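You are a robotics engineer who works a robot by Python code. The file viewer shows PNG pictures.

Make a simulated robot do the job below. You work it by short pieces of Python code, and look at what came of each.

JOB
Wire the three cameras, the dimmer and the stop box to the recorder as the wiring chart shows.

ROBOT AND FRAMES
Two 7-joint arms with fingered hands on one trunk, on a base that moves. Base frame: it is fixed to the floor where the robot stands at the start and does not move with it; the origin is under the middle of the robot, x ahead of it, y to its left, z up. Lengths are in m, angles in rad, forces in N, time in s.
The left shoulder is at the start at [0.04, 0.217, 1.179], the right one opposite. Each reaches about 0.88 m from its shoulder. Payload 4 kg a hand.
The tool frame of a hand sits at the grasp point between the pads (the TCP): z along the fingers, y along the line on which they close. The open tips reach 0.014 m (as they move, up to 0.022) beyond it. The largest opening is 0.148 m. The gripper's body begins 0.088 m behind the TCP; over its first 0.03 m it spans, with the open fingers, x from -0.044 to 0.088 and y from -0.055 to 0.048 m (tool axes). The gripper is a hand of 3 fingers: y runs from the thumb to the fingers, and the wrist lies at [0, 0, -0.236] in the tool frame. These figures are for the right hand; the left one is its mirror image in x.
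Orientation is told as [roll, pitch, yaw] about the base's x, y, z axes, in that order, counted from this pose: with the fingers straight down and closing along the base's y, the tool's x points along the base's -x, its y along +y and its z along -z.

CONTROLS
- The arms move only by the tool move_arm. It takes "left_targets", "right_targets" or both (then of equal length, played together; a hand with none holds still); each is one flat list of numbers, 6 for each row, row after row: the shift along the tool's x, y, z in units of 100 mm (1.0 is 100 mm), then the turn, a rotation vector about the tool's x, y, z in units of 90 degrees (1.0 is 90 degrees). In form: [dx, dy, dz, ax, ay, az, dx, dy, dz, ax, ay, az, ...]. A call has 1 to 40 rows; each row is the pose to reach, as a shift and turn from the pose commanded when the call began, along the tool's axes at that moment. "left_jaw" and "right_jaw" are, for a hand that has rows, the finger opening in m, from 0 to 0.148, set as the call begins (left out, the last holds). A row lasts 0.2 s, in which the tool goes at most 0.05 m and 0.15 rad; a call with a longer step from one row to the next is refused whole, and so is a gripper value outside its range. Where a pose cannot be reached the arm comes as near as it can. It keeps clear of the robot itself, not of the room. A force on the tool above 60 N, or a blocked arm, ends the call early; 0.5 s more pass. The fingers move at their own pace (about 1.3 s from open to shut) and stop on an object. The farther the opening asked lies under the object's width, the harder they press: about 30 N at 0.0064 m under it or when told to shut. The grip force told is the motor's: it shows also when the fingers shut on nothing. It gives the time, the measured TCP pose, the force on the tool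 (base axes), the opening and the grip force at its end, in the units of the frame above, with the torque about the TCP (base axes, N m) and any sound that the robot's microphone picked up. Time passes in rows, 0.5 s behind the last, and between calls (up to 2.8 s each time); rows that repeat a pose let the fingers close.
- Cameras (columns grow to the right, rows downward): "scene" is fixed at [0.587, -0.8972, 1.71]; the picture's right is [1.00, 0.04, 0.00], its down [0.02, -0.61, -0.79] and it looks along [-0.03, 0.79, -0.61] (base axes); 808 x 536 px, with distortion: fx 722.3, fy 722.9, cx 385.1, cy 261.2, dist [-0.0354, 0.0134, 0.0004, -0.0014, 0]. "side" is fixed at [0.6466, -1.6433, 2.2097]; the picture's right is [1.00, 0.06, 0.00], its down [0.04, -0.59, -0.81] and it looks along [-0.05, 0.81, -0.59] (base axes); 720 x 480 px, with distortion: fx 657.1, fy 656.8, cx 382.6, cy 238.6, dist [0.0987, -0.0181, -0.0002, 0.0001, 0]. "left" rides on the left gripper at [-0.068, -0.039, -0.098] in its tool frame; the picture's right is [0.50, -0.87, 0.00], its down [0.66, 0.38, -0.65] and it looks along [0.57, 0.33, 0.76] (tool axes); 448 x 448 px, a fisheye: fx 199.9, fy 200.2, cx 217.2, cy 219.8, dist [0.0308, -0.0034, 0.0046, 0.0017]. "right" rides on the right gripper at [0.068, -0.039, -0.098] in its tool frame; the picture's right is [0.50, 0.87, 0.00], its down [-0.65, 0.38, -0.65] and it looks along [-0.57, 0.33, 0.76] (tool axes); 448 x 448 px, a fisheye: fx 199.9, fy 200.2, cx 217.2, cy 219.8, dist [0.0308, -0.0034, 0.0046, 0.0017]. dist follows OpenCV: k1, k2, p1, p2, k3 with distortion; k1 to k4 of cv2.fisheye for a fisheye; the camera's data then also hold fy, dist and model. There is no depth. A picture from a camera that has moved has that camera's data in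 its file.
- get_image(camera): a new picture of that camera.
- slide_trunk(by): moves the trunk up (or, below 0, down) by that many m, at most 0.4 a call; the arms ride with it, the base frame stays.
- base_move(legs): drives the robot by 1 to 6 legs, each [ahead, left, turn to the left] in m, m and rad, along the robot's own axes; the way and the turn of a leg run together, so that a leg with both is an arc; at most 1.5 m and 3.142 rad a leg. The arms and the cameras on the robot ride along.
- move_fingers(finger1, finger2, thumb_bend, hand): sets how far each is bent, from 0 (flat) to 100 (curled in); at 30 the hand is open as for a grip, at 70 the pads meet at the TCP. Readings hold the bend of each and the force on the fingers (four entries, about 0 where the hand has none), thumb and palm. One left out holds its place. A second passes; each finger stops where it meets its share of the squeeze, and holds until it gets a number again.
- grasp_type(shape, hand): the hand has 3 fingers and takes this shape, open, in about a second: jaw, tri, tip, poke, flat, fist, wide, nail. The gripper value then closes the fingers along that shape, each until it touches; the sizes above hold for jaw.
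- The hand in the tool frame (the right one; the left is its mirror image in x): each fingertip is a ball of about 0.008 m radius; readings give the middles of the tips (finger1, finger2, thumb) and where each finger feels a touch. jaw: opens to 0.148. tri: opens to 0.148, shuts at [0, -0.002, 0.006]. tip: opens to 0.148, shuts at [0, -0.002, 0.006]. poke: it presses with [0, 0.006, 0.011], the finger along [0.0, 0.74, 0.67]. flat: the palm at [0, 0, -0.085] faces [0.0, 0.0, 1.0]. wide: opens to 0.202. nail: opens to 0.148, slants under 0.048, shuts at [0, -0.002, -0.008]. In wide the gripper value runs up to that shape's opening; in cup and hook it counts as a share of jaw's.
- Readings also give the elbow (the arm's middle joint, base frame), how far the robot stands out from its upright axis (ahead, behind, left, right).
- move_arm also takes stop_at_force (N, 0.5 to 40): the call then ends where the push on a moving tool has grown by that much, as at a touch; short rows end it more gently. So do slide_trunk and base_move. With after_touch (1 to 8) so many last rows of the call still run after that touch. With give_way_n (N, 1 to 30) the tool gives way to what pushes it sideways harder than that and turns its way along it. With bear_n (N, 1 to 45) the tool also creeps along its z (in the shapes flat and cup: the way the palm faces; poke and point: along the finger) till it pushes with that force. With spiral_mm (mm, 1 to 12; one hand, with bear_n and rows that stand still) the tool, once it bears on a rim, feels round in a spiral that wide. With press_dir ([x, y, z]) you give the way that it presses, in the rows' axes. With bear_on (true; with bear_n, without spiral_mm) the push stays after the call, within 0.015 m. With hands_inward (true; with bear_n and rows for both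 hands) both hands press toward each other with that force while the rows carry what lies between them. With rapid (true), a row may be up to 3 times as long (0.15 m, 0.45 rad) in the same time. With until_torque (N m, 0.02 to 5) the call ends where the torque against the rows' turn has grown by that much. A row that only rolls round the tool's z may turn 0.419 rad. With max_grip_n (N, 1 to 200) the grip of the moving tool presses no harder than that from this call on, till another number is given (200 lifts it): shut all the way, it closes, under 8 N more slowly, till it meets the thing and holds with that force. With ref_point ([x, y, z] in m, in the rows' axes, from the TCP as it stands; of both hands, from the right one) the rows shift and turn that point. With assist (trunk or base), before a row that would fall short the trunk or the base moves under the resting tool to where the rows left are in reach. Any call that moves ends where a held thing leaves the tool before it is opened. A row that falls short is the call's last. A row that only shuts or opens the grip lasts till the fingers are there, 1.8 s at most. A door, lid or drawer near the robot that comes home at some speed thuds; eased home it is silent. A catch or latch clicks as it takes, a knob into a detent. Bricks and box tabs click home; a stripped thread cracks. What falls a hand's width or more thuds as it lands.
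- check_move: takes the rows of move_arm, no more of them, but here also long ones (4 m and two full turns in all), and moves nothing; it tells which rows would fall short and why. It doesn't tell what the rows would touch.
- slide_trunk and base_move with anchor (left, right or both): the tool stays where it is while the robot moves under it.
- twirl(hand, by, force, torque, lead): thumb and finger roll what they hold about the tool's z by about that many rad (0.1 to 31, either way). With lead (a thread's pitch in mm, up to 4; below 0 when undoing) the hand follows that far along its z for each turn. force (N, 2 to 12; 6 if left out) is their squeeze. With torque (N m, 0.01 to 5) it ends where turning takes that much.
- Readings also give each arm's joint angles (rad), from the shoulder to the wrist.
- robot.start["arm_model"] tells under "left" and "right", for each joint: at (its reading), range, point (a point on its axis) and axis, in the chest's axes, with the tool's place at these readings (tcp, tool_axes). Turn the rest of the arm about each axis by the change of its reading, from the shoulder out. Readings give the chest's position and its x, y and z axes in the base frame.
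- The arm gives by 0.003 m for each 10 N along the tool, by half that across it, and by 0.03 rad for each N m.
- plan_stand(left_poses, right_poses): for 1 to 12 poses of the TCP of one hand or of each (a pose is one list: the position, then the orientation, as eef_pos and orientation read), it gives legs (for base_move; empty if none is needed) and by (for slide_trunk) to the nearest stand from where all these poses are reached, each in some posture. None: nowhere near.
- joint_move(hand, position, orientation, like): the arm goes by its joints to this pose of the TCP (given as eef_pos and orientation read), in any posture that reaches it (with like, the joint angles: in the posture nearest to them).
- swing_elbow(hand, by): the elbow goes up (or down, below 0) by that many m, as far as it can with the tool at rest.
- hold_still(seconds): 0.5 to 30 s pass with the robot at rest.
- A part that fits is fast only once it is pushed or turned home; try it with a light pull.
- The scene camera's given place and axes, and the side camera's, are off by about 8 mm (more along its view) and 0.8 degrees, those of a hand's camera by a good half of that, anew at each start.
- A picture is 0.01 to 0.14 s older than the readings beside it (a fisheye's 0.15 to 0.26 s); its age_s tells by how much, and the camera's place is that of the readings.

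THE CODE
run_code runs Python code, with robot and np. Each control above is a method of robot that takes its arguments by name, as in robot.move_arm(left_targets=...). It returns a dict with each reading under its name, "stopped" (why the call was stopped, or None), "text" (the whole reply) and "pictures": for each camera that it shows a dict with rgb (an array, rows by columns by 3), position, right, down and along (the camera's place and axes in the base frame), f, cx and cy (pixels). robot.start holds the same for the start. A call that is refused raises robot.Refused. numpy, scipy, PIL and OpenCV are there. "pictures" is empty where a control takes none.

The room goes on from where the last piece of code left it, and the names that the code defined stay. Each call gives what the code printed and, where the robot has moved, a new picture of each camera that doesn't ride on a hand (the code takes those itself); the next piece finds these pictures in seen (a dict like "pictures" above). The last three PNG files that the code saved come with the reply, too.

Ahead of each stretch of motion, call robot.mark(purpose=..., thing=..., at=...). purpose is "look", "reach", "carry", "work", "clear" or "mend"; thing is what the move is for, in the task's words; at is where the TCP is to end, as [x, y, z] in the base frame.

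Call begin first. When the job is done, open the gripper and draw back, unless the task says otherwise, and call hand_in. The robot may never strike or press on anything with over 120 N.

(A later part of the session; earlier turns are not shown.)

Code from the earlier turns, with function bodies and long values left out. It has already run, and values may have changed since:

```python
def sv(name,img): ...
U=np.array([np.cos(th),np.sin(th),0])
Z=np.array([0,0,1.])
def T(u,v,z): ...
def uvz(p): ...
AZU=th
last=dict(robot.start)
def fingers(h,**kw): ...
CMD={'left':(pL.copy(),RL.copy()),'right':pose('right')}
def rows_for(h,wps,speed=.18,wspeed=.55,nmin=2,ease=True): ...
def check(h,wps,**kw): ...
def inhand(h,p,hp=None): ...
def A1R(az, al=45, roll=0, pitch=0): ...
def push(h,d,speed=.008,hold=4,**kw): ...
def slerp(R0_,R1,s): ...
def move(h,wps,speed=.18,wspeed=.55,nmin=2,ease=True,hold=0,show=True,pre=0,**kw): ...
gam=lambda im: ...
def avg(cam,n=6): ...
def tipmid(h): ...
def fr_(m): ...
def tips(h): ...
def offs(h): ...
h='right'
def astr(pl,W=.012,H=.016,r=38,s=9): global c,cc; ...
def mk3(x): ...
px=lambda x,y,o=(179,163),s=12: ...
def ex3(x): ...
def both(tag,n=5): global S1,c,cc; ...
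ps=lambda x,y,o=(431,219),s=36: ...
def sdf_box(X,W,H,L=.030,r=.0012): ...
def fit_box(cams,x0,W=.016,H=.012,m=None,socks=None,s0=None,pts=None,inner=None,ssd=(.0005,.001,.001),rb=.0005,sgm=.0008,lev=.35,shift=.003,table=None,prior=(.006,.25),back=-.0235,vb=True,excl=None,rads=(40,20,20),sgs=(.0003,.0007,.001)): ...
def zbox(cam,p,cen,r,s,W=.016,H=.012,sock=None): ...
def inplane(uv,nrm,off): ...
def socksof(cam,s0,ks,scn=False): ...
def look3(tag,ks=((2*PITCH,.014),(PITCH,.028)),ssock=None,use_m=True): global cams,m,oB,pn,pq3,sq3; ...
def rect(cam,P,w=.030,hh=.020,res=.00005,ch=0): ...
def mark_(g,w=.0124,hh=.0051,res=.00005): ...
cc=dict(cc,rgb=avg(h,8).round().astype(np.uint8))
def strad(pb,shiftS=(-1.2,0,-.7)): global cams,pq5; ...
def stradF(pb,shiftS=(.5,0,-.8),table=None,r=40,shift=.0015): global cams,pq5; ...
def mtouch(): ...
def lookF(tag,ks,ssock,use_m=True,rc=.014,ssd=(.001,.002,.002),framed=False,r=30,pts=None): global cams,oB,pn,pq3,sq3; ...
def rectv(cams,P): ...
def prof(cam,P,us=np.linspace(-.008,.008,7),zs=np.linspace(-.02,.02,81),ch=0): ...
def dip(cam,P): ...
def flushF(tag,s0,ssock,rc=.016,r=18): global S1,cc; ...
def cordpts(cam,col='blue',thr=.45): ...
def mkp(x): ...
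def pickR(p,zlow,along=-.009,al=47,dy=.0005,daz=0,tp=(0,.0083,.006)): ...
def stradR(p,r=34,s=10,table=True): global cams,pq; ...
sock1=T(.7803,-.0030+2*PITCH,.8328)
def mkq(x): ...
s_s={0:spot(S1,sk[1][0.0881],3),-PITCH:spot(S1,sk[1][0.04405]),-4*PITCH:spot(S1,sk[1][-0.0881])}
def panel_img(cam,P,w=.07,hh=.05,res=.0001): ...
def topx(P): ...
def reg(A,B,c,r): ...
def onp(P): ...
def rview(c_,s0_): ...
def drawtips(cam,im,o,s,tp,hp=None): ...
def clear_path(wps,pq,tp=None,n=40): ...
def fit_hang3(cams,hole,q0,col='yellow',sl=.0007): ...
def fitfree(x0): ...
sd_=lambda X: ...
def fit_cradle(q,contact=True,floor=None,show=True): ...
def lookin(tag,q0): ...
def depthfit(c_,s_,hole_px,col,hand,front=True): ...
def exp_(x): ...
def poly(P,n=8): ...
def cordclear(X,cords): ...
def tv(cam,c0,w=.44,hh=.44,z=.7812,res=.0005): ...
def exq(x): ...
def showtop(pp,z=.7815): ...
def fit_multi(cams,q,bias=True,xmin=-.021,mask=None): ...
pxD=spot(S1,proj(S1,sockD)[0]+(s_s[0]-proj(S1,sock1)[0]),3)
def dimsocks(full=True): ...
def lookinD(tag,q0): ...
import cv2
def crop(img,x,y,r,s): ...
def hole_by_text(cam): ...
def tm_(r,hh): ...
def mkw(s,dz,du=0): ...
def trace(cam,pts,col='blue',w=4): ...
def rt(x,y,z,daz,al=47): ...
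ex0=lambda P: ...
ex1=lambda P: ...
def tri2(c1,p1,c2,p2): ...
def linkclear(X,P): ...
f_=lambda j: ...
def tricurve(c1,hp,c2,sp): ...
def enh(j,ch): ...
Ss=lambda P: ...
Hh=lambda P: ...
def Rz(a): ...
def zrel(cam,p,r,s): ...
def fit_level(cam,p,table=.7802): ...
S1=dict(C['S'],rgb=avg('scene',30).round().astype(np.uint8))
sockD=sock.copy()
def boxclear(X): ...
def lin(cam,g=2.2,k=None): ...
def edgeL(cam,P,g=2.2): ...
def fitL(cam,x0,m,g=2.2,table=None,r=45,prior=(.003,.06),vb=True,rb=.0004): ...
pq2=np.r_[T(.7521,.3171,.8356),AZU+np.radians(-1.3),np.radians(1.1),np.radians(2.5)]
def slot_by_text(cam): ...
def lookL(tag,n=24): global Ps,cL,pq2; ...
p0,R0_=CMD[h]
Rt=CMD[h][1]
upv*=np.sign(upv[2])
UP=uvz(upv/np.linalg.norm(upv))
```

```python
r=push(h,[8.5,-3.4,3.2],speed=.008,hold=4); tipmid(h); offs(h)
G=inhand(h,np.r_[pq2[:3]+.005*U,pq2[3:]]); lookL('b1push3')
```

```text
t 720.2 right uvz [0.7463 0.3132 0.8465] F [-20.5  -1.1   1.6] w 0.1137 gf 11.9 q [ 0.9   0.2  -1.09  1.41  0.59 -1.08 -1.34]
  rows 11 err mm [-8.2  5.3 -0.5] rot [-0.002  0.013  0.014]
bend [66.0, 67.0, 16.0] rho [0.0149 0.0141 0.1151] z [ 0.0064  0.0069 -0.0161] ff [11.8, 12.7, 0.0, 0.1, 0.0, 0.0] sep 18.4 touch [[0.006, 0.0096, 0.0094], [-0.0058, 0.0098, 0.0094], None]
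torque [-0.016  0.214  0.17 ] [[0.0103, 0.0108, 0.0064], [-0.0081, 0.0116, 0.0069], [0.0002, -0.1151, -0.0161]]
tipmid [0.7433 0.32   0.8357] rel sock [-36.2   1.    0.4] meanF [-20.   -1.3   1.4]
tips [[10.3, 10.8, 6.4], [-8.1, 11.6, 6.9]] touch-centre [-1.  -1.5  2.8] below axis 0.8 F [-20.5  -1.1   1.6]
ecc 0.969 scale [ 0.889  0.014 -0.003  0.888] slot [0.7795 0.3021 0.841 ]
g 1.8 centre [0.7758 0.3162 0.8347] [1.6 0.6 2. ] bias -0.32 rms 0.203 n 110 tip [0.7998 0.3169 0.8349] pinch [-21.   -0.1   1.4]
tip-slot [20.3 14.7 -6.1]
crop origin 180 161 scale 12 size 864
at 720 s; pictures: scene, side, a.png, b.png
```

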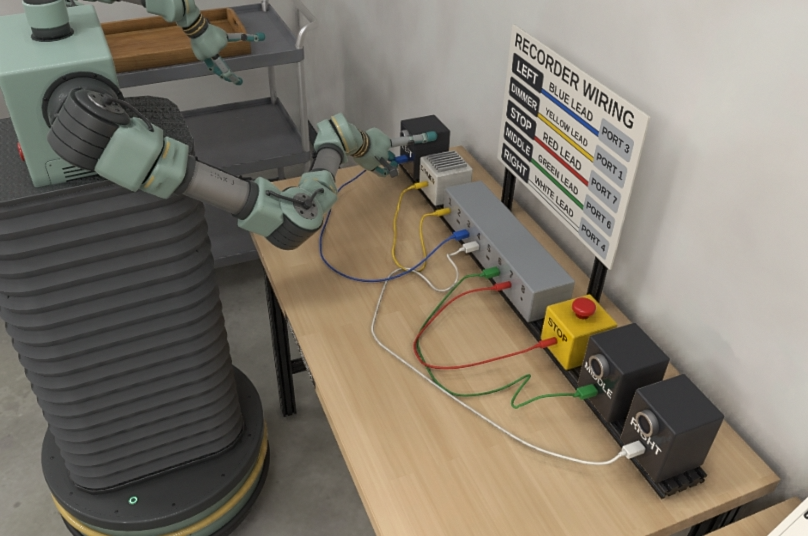

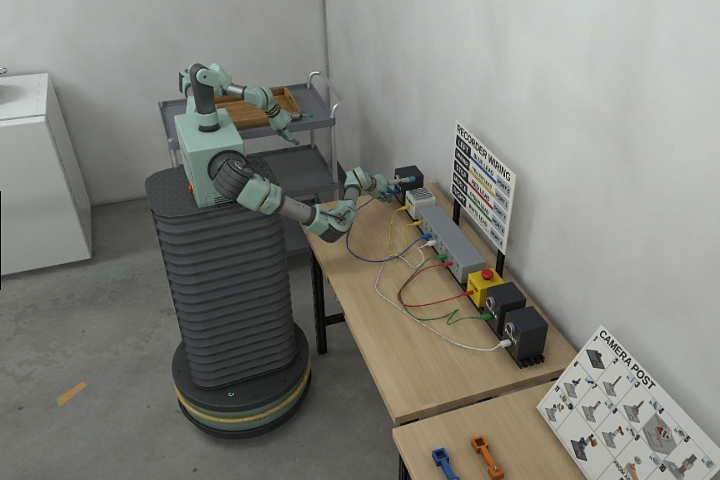

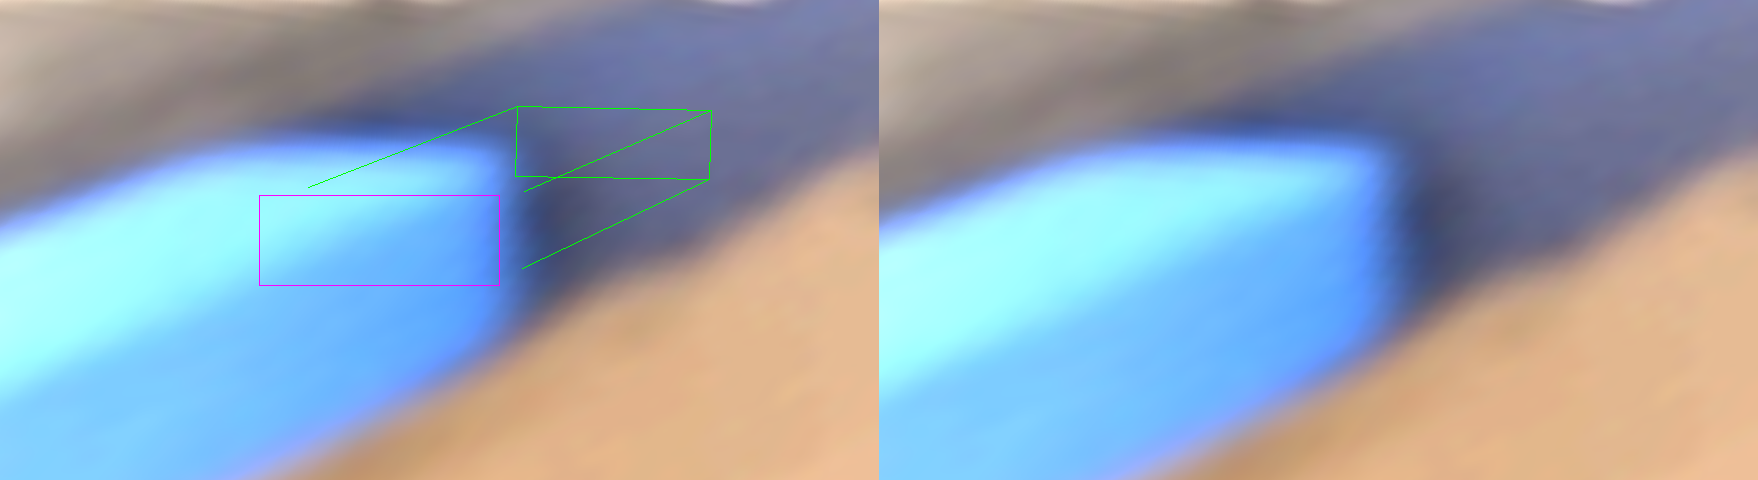

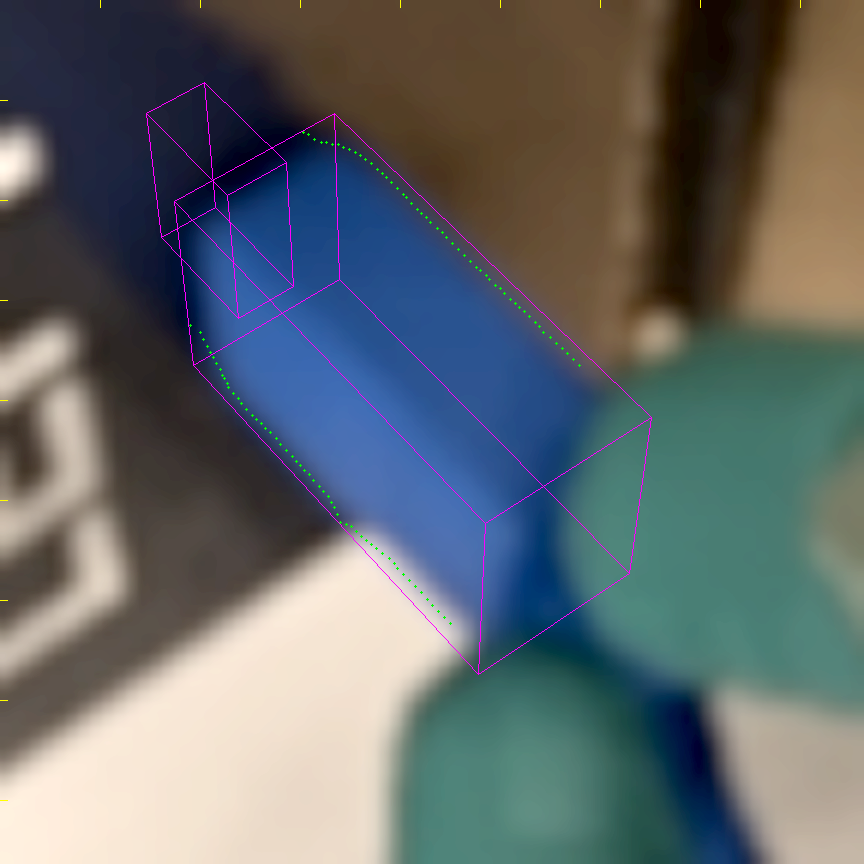

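```python
robot.mark(purpose='work',thing='light pull on the blue plug in the LEFT camera',at=[float(x) for x in CMD[h][0]+T(-.019,.0052,-.0064)])
r=push(h,[-19,5.2,-6.4],speed=.015,hold=3); tipmid(h); offs(h)
G=inhand(h,np.r_[T(.7655,.319,.835),AZU,0,0])
try: lookL('b1pull')
except Exception as e: print(e)
```

```text
t 722.3 right uvz [0.7388 0.3142 0.8403] F [3.8 0.6 0.7] w 0.1063 gf 2.4 q [ 0.86  0.2  -1.09  1.45  0.53 -1.11 -1.3 ]
  rows 10 err mm [ 3.3  1.1 -0.3] rot [-0.001 -0.003 -0.   ]
bend [69.0, 68.0, 16.0] rho [0.0104 0.0114 0.1151] z [ 0.0061  0.0071 -0.0161] ff [2.1, 3.3, 0.0, 0.0, 0.0, 0.0] sep 19.9 touch [[0.0035, 0.0047, 0.0062], [-0.005, 0.0024, 0.0095], None]
torque [ 0.01  -0.026 -0.03 ] [[0.0097, 0.0037, 0.0061], [-0.0101, 0.0053, 0.0071], [0.0002, -0.1151, -0.0161]]
tipmid [0.7406 0.3189 0.8341] rel sock [-38.9  -0.1  -1.2] meanF [3.9 1.1 0.7]
tips [[9.7, 3.7, 6.1], [-10.1, 5.3, 7.1]] touch-centre [-0.6 -1.   1.2] below axis 0.2 F [3.8 0.6 0.7]
ecc 0.976 scale [ 1.052  0.    -0.001  1.041] slot [0.7795 0.3231 0.8333]
g 1.8 centre [0.7621 0.3183 0.8343] [ 0.7  2.4 -0.6] bias -0.22 rms 0.182 n 123 tip [0.7861 0.3186 0.8353] pinch [-23.2   0.    1.1]
tip-slot [ 6.6 -4.4  2. ]
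crop origin 166 155 scale 12 size 864
at 722 s; pictures: scene, side, a.png, b.png
```

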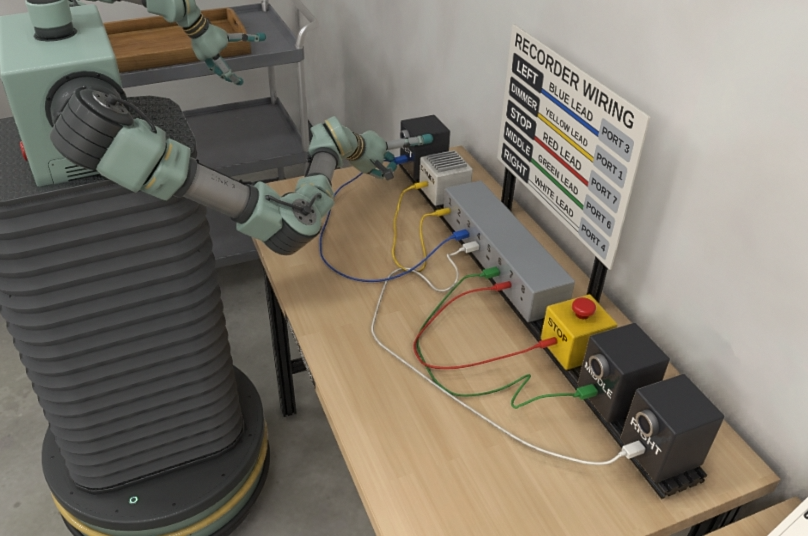

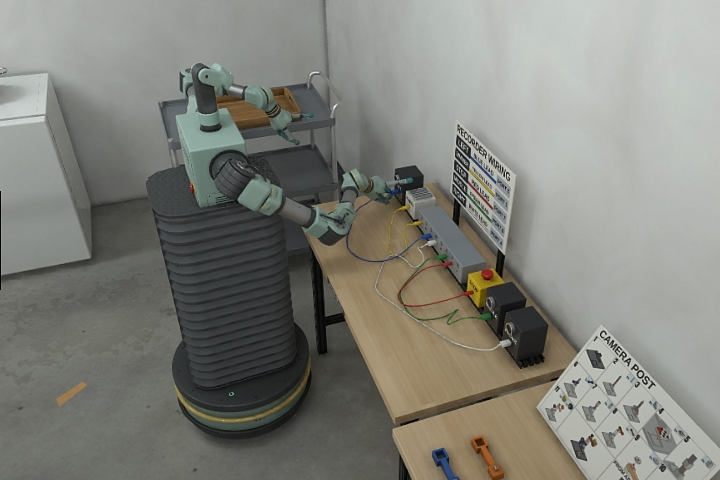

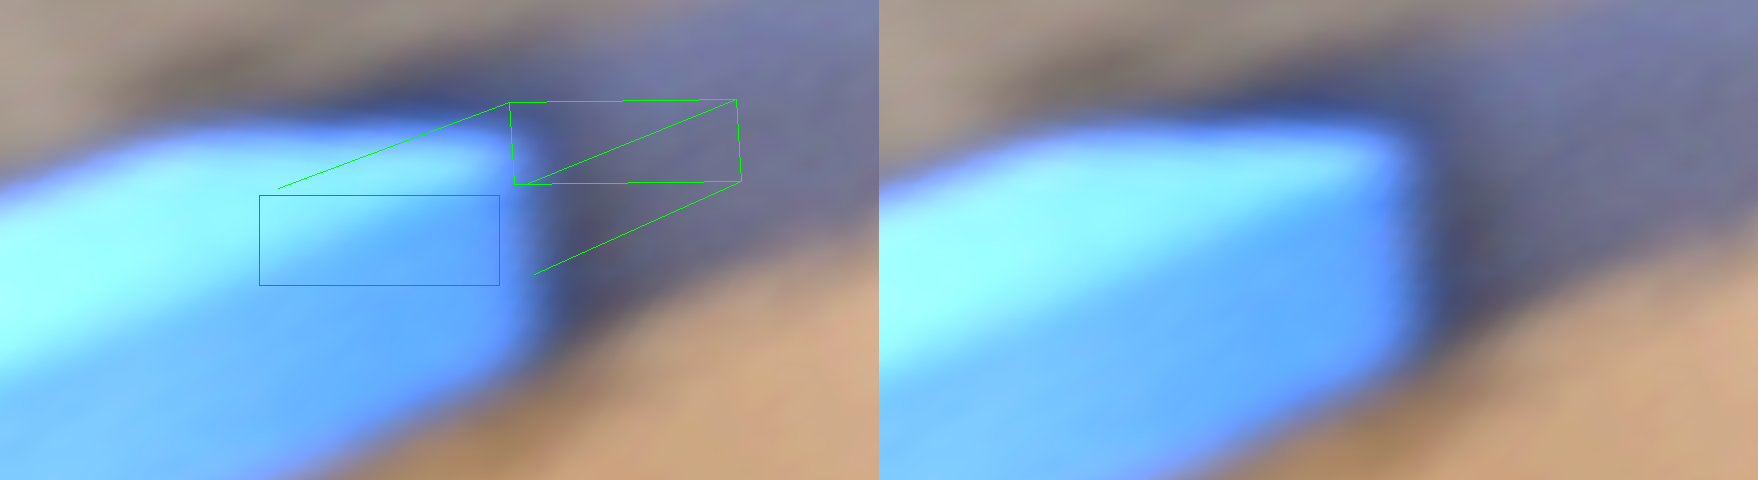

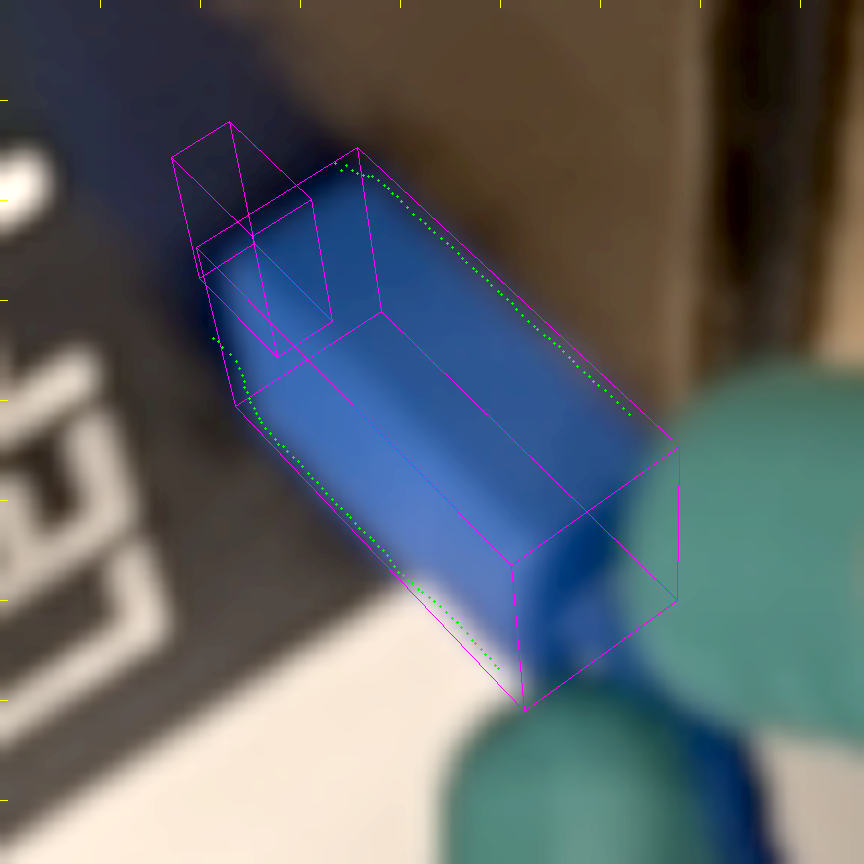

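```python
p0,R0c=CMD[h]; UPw=T(*UP); RF=A1R(0,47,8); pF=T(.57,.16,.985)
w1=[(p0+UPw*.02-U*.008,R0c),(p0+UPw*.045+Z*.02-U*.04,slerp(R0c,RF,.15))]
print(boxclear(rows_for(h,w1,speed=.08))); print(check(h,w1+[(pF,RF)]))
robot.mark(purpose='clear',thing='blue plug in the LEFT camera socket',at=[float(x) for x in pF])
fingers(h,finger1=63,finger2=63); print(uvz(last[h+'_contact_force']).round(1))
r=move(h,w1,speed=.08,ease=False); tips(h); print(r['stopped'])
if not r['stopped'] and max(last[h+'_finger forces'])<.6:
    r=move(h,[(pF,RF)],speed=.14,right_jaw=.148); tips(h)
both('final',16)
sv('a.png',cv2.resize(gam(cc['rgb']),None,fx=2,fy=2,interpolation=cv2.INTER_CUBIC))
sv('b.png',cv2.resize(S1['rgb'][20:510,300:740],None,fx=2.5,fy=2.5,interpolation=cv2.INTER_CUBIC))
```

```text
[[24. 37. 49. 61. 70.]
 [38. 46. 56. 67. 75.]
 [21. 33. 48. 63. 75.]
 [48. 62. 67. 71. 77.]
 [52. 66. 74. 79. 85.]
 [34. 46. 60. 73. 83.]]
every row is in reach
right fingertips at the last pose, as now bent (base frame): [[0.463, 0.37, 0.977], [0.456, 0.387, 0.978], [0.525, 0.391, 1.079]]
bend [63.0, 63.0, 14.0] rho [0.0207 0.0203 0.1161] z [ 0.0056  0.0058 -0.0168] ff [0.0, 0.1, 0.0, 0.0, 0.0, 0.0] sep 36.1 touch None
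[0.3 1.3 0.6]
t 724.9 right uvz [0.6967 0.2872 0.8958] F [-0.8 -0.6 -1. ] w 0.1144 gf 0.0 q [ 0.87  0.27 -1.04  1.76  0.69 -1.47 -1.21]
  rows 5 err mm [ 1.2  0.8 -1. ] rot [-0.    -0.003 -0.003]
bend [63.0, 63.0, 14.0] rho [0.0207 0.0203 0.1161] z [ 0.0056  0.0058 -0.0168] ff [0.0, 0.1, 0.0, 0.0, 0.0, 0.0] sep 36.1 touch None
None
t 726.9 right uvz [0.5714 0.1619 0.9846] F [ 0.1  0.2 -0.3] w 0.1466 gf 0.1 q [ 1.05  0.5  -1.09  2.41  1.5  -2.53 -0.67]
  rows 8 err mm [ 1.4  1.9 -0.4] rot [0.003 0.002 0.   ]
bend [30.0, 30.0, 31.0] rho [0.082  0.0815 0.0822] z [0.0055 0.0063 0.0055] ff [0.0, 0.0, 0.1, 0.0, 0.0, 0.1] sep 141.8 touch None
at 727 s; pictures: scene, side, a.png, b.png
```

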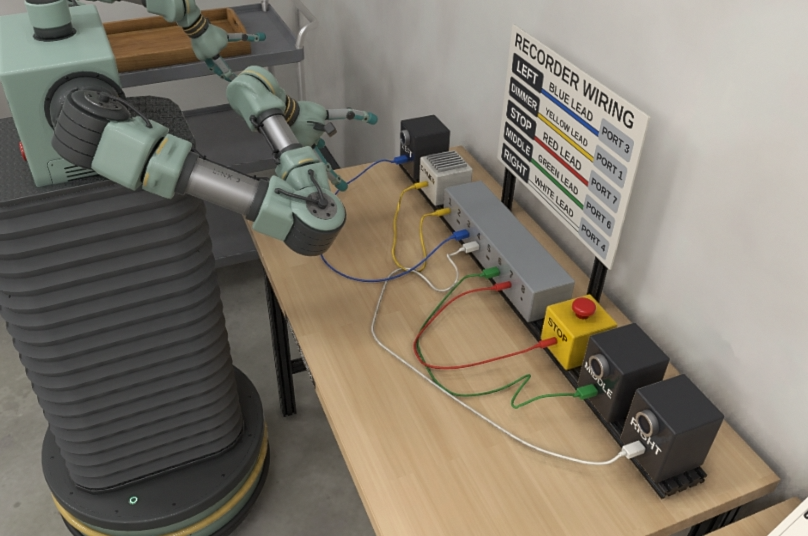

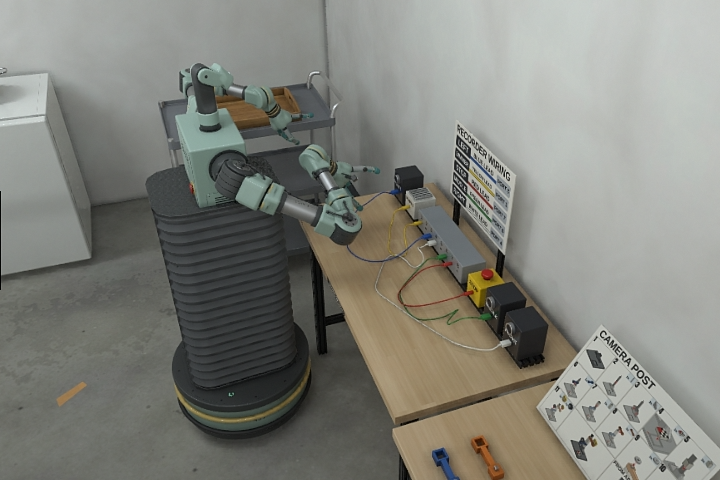

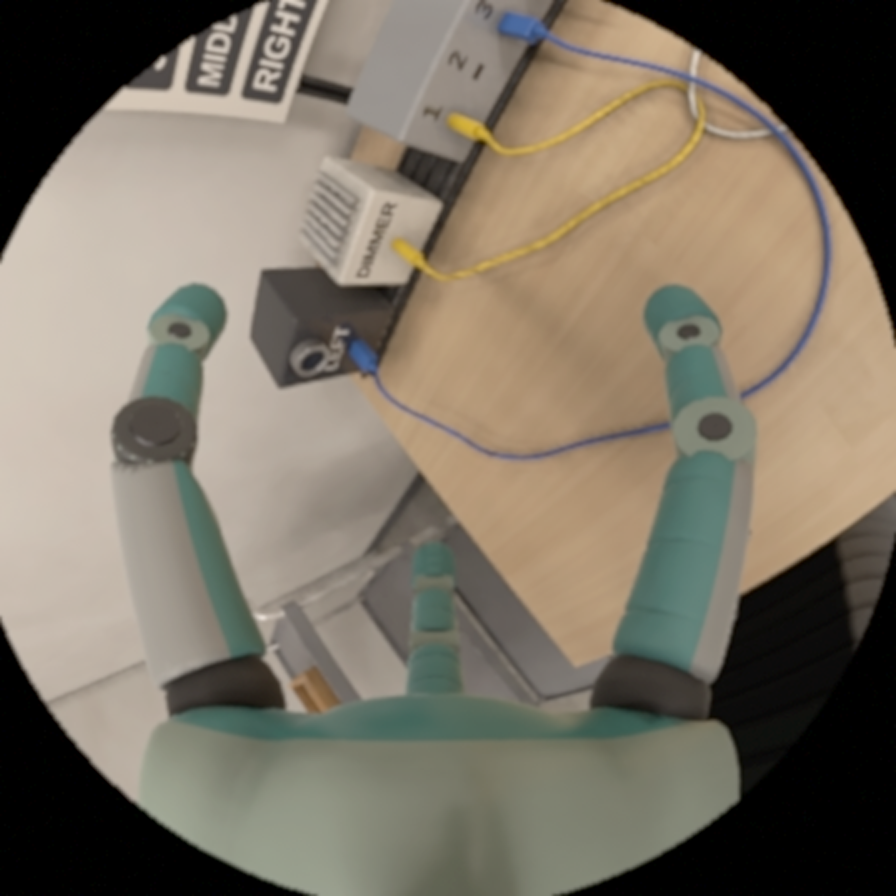

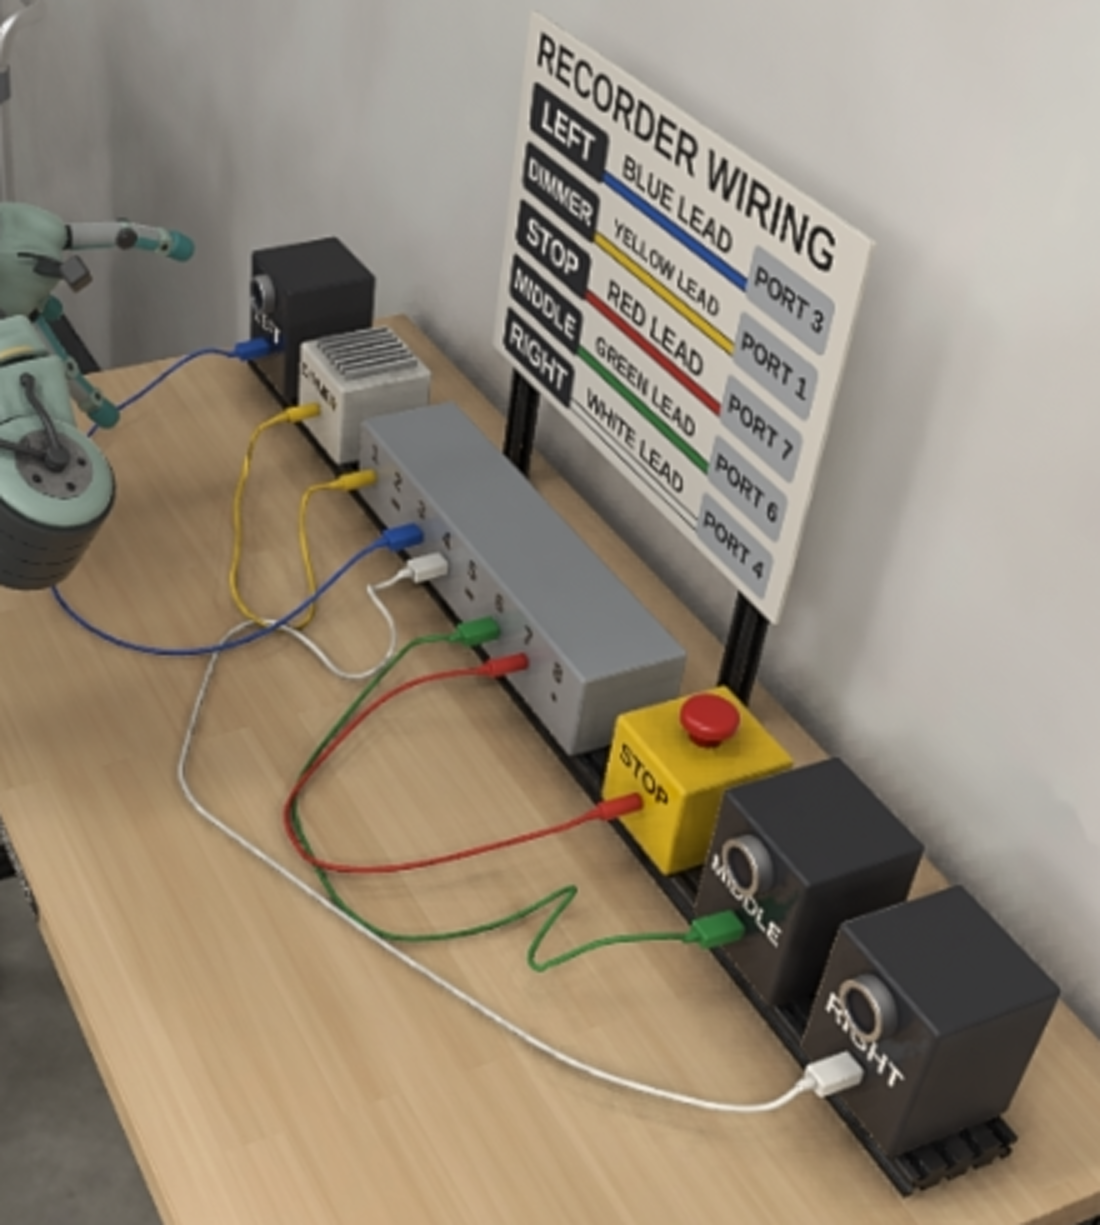

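```python
Sf=avg('scene',30).round().astype(np.uint8)
pts={'LEFT':(402,159),'DIMMER':(422,184),'p1':(443,212),'p3':(461,234),'p4':(471,247),'p6':(491,272),'p7':(504,286),'STOP':(548,342),'MIDDLE':(588,392),'RIGHT':(633,450)}
tiles=[]
for k,(x,y) in pts.items():
    t=gam(crop(Sf,x,y,18,10)).copy(); cv2.putText(t,k,(6,24),0,.8,(255,0,255),2); tiles.append(t)
sv('a.png',np.vstack([np.hstack(tiles[:5]),np.hstack(tiles[5:])]))
s0=robot.start['pictures']; Sd=avg('side',10).round().astype(np.uint8)
sv('b.png',np.vstack([np.hstack([s0['scene']['rgb'],Sf]),np.hstack([cv2.resize(s0['side']['rgb'],(808,538)),cv2.resize(Sd,(808,538))])]))
hc=cc['rgb']; sv('c.png',np.hstack([gam(crop(hc,x,y,16,12)) for x,y in((180,177),(202,125),(232,63),(259,17))]))
St=dict(S1,rgb=Sf); depthfit(St,sockD,pxD,'yellow',False); depthfit(St,sock1,s_s[0],'yellow',False)
for hh in('left','right'): print(hh,uvz(last[hh+'_eef_pos']).round(3),last[hh+'_grip_width'],last[hh+'_finger forces'],last[hh+'_contact_force'])
```

```text
yellow gap 0.80 dv 0.00 bias -0.55 n 39 rms 0.40
yellow gap 0.57 dv 0.93 bias -0.11 n 41 rms 0.47
left [0.466 0.705 0.938] 0.1153 [0.1, 0.0, 0.0, 0.0, 0.0, 0.0] [-0.6, 0.5, 0.1]
right [0.571 0.162 0.985] 0.1466 [0.0, 0.0, 0.1, 0.0, 0.0, 0.1] [0.0, 0.2, -0.3]
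at 727 s; pictures: a.png, b.png, c.png
```

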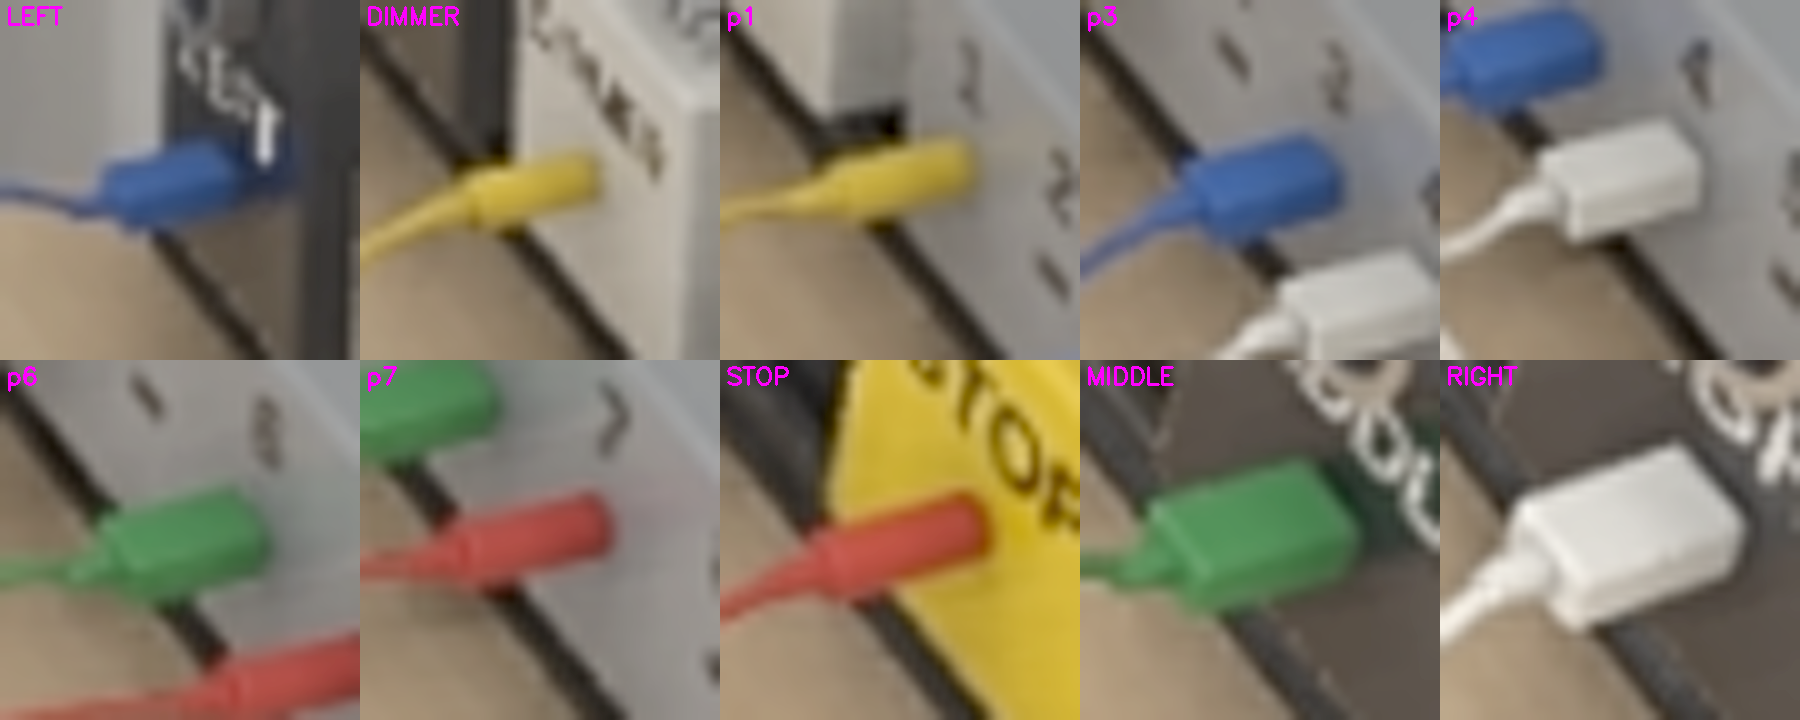

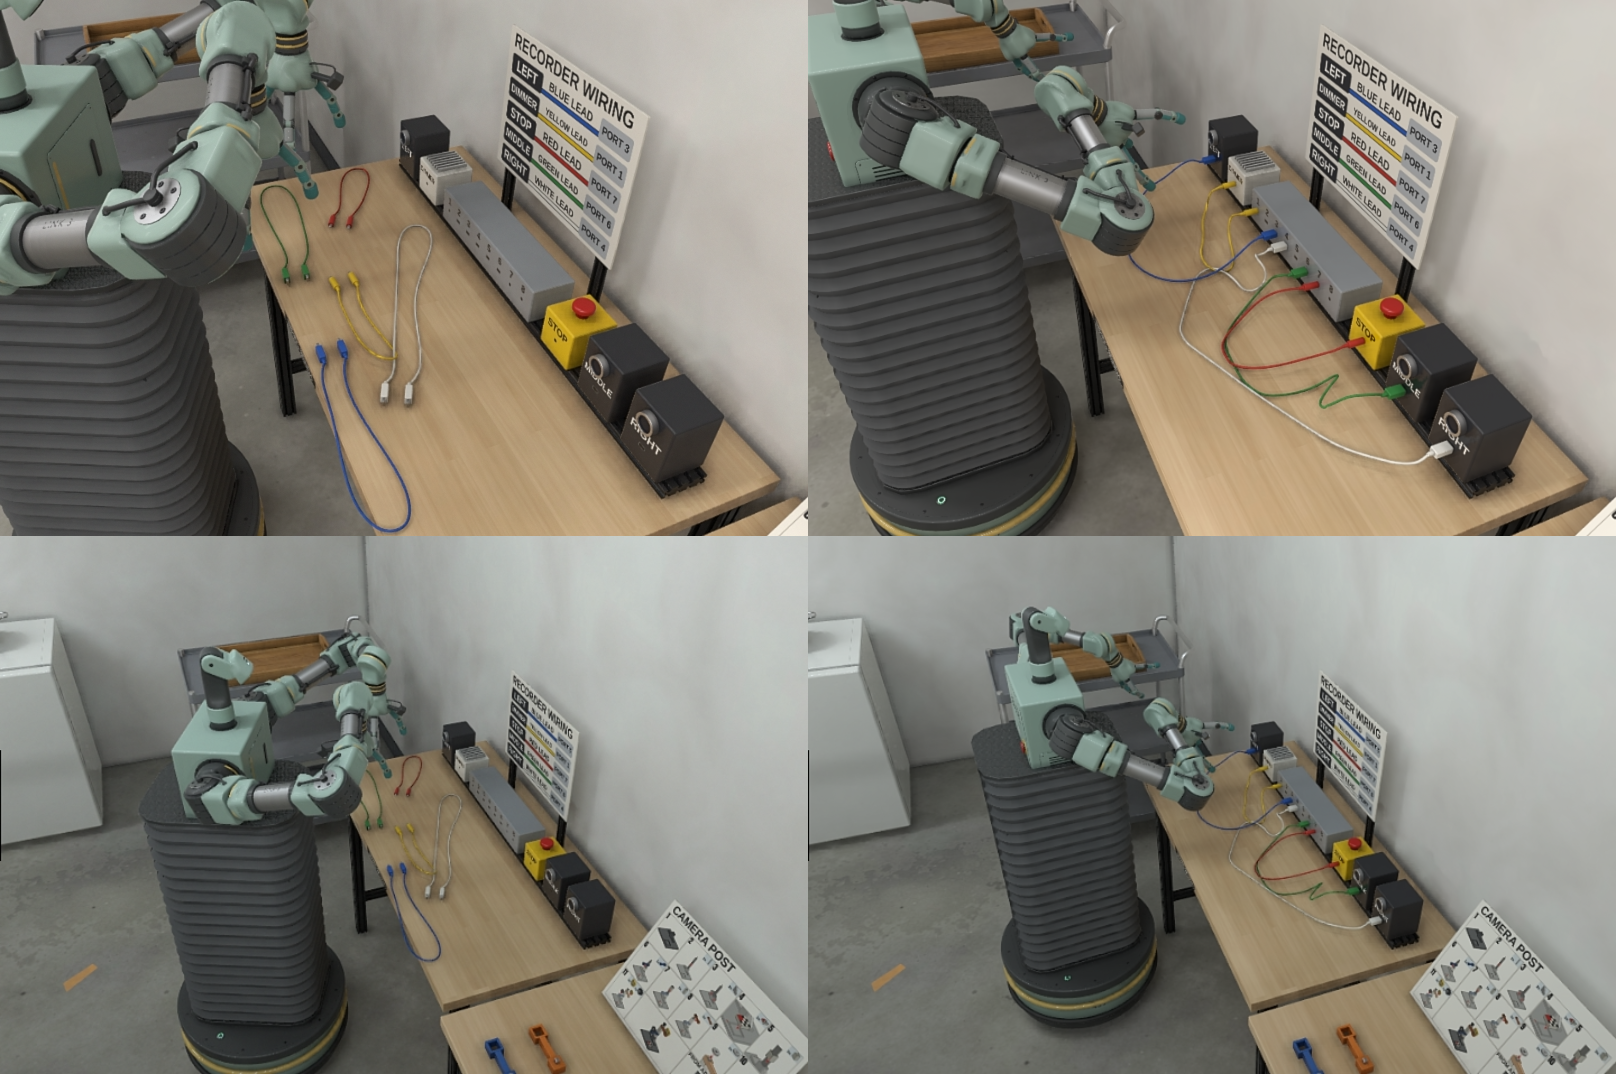

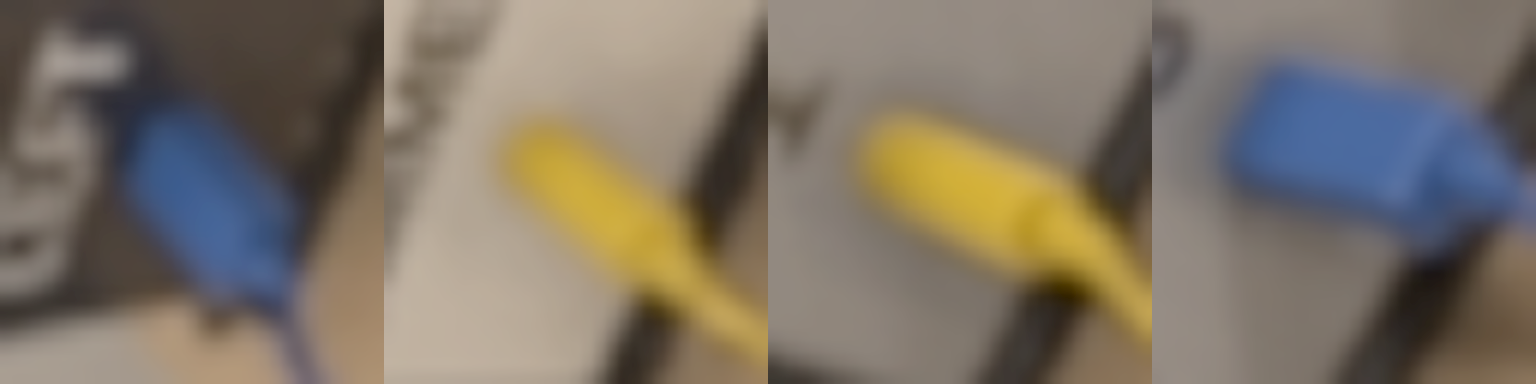

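Request:
hand_in()

```text
Handed in.
```

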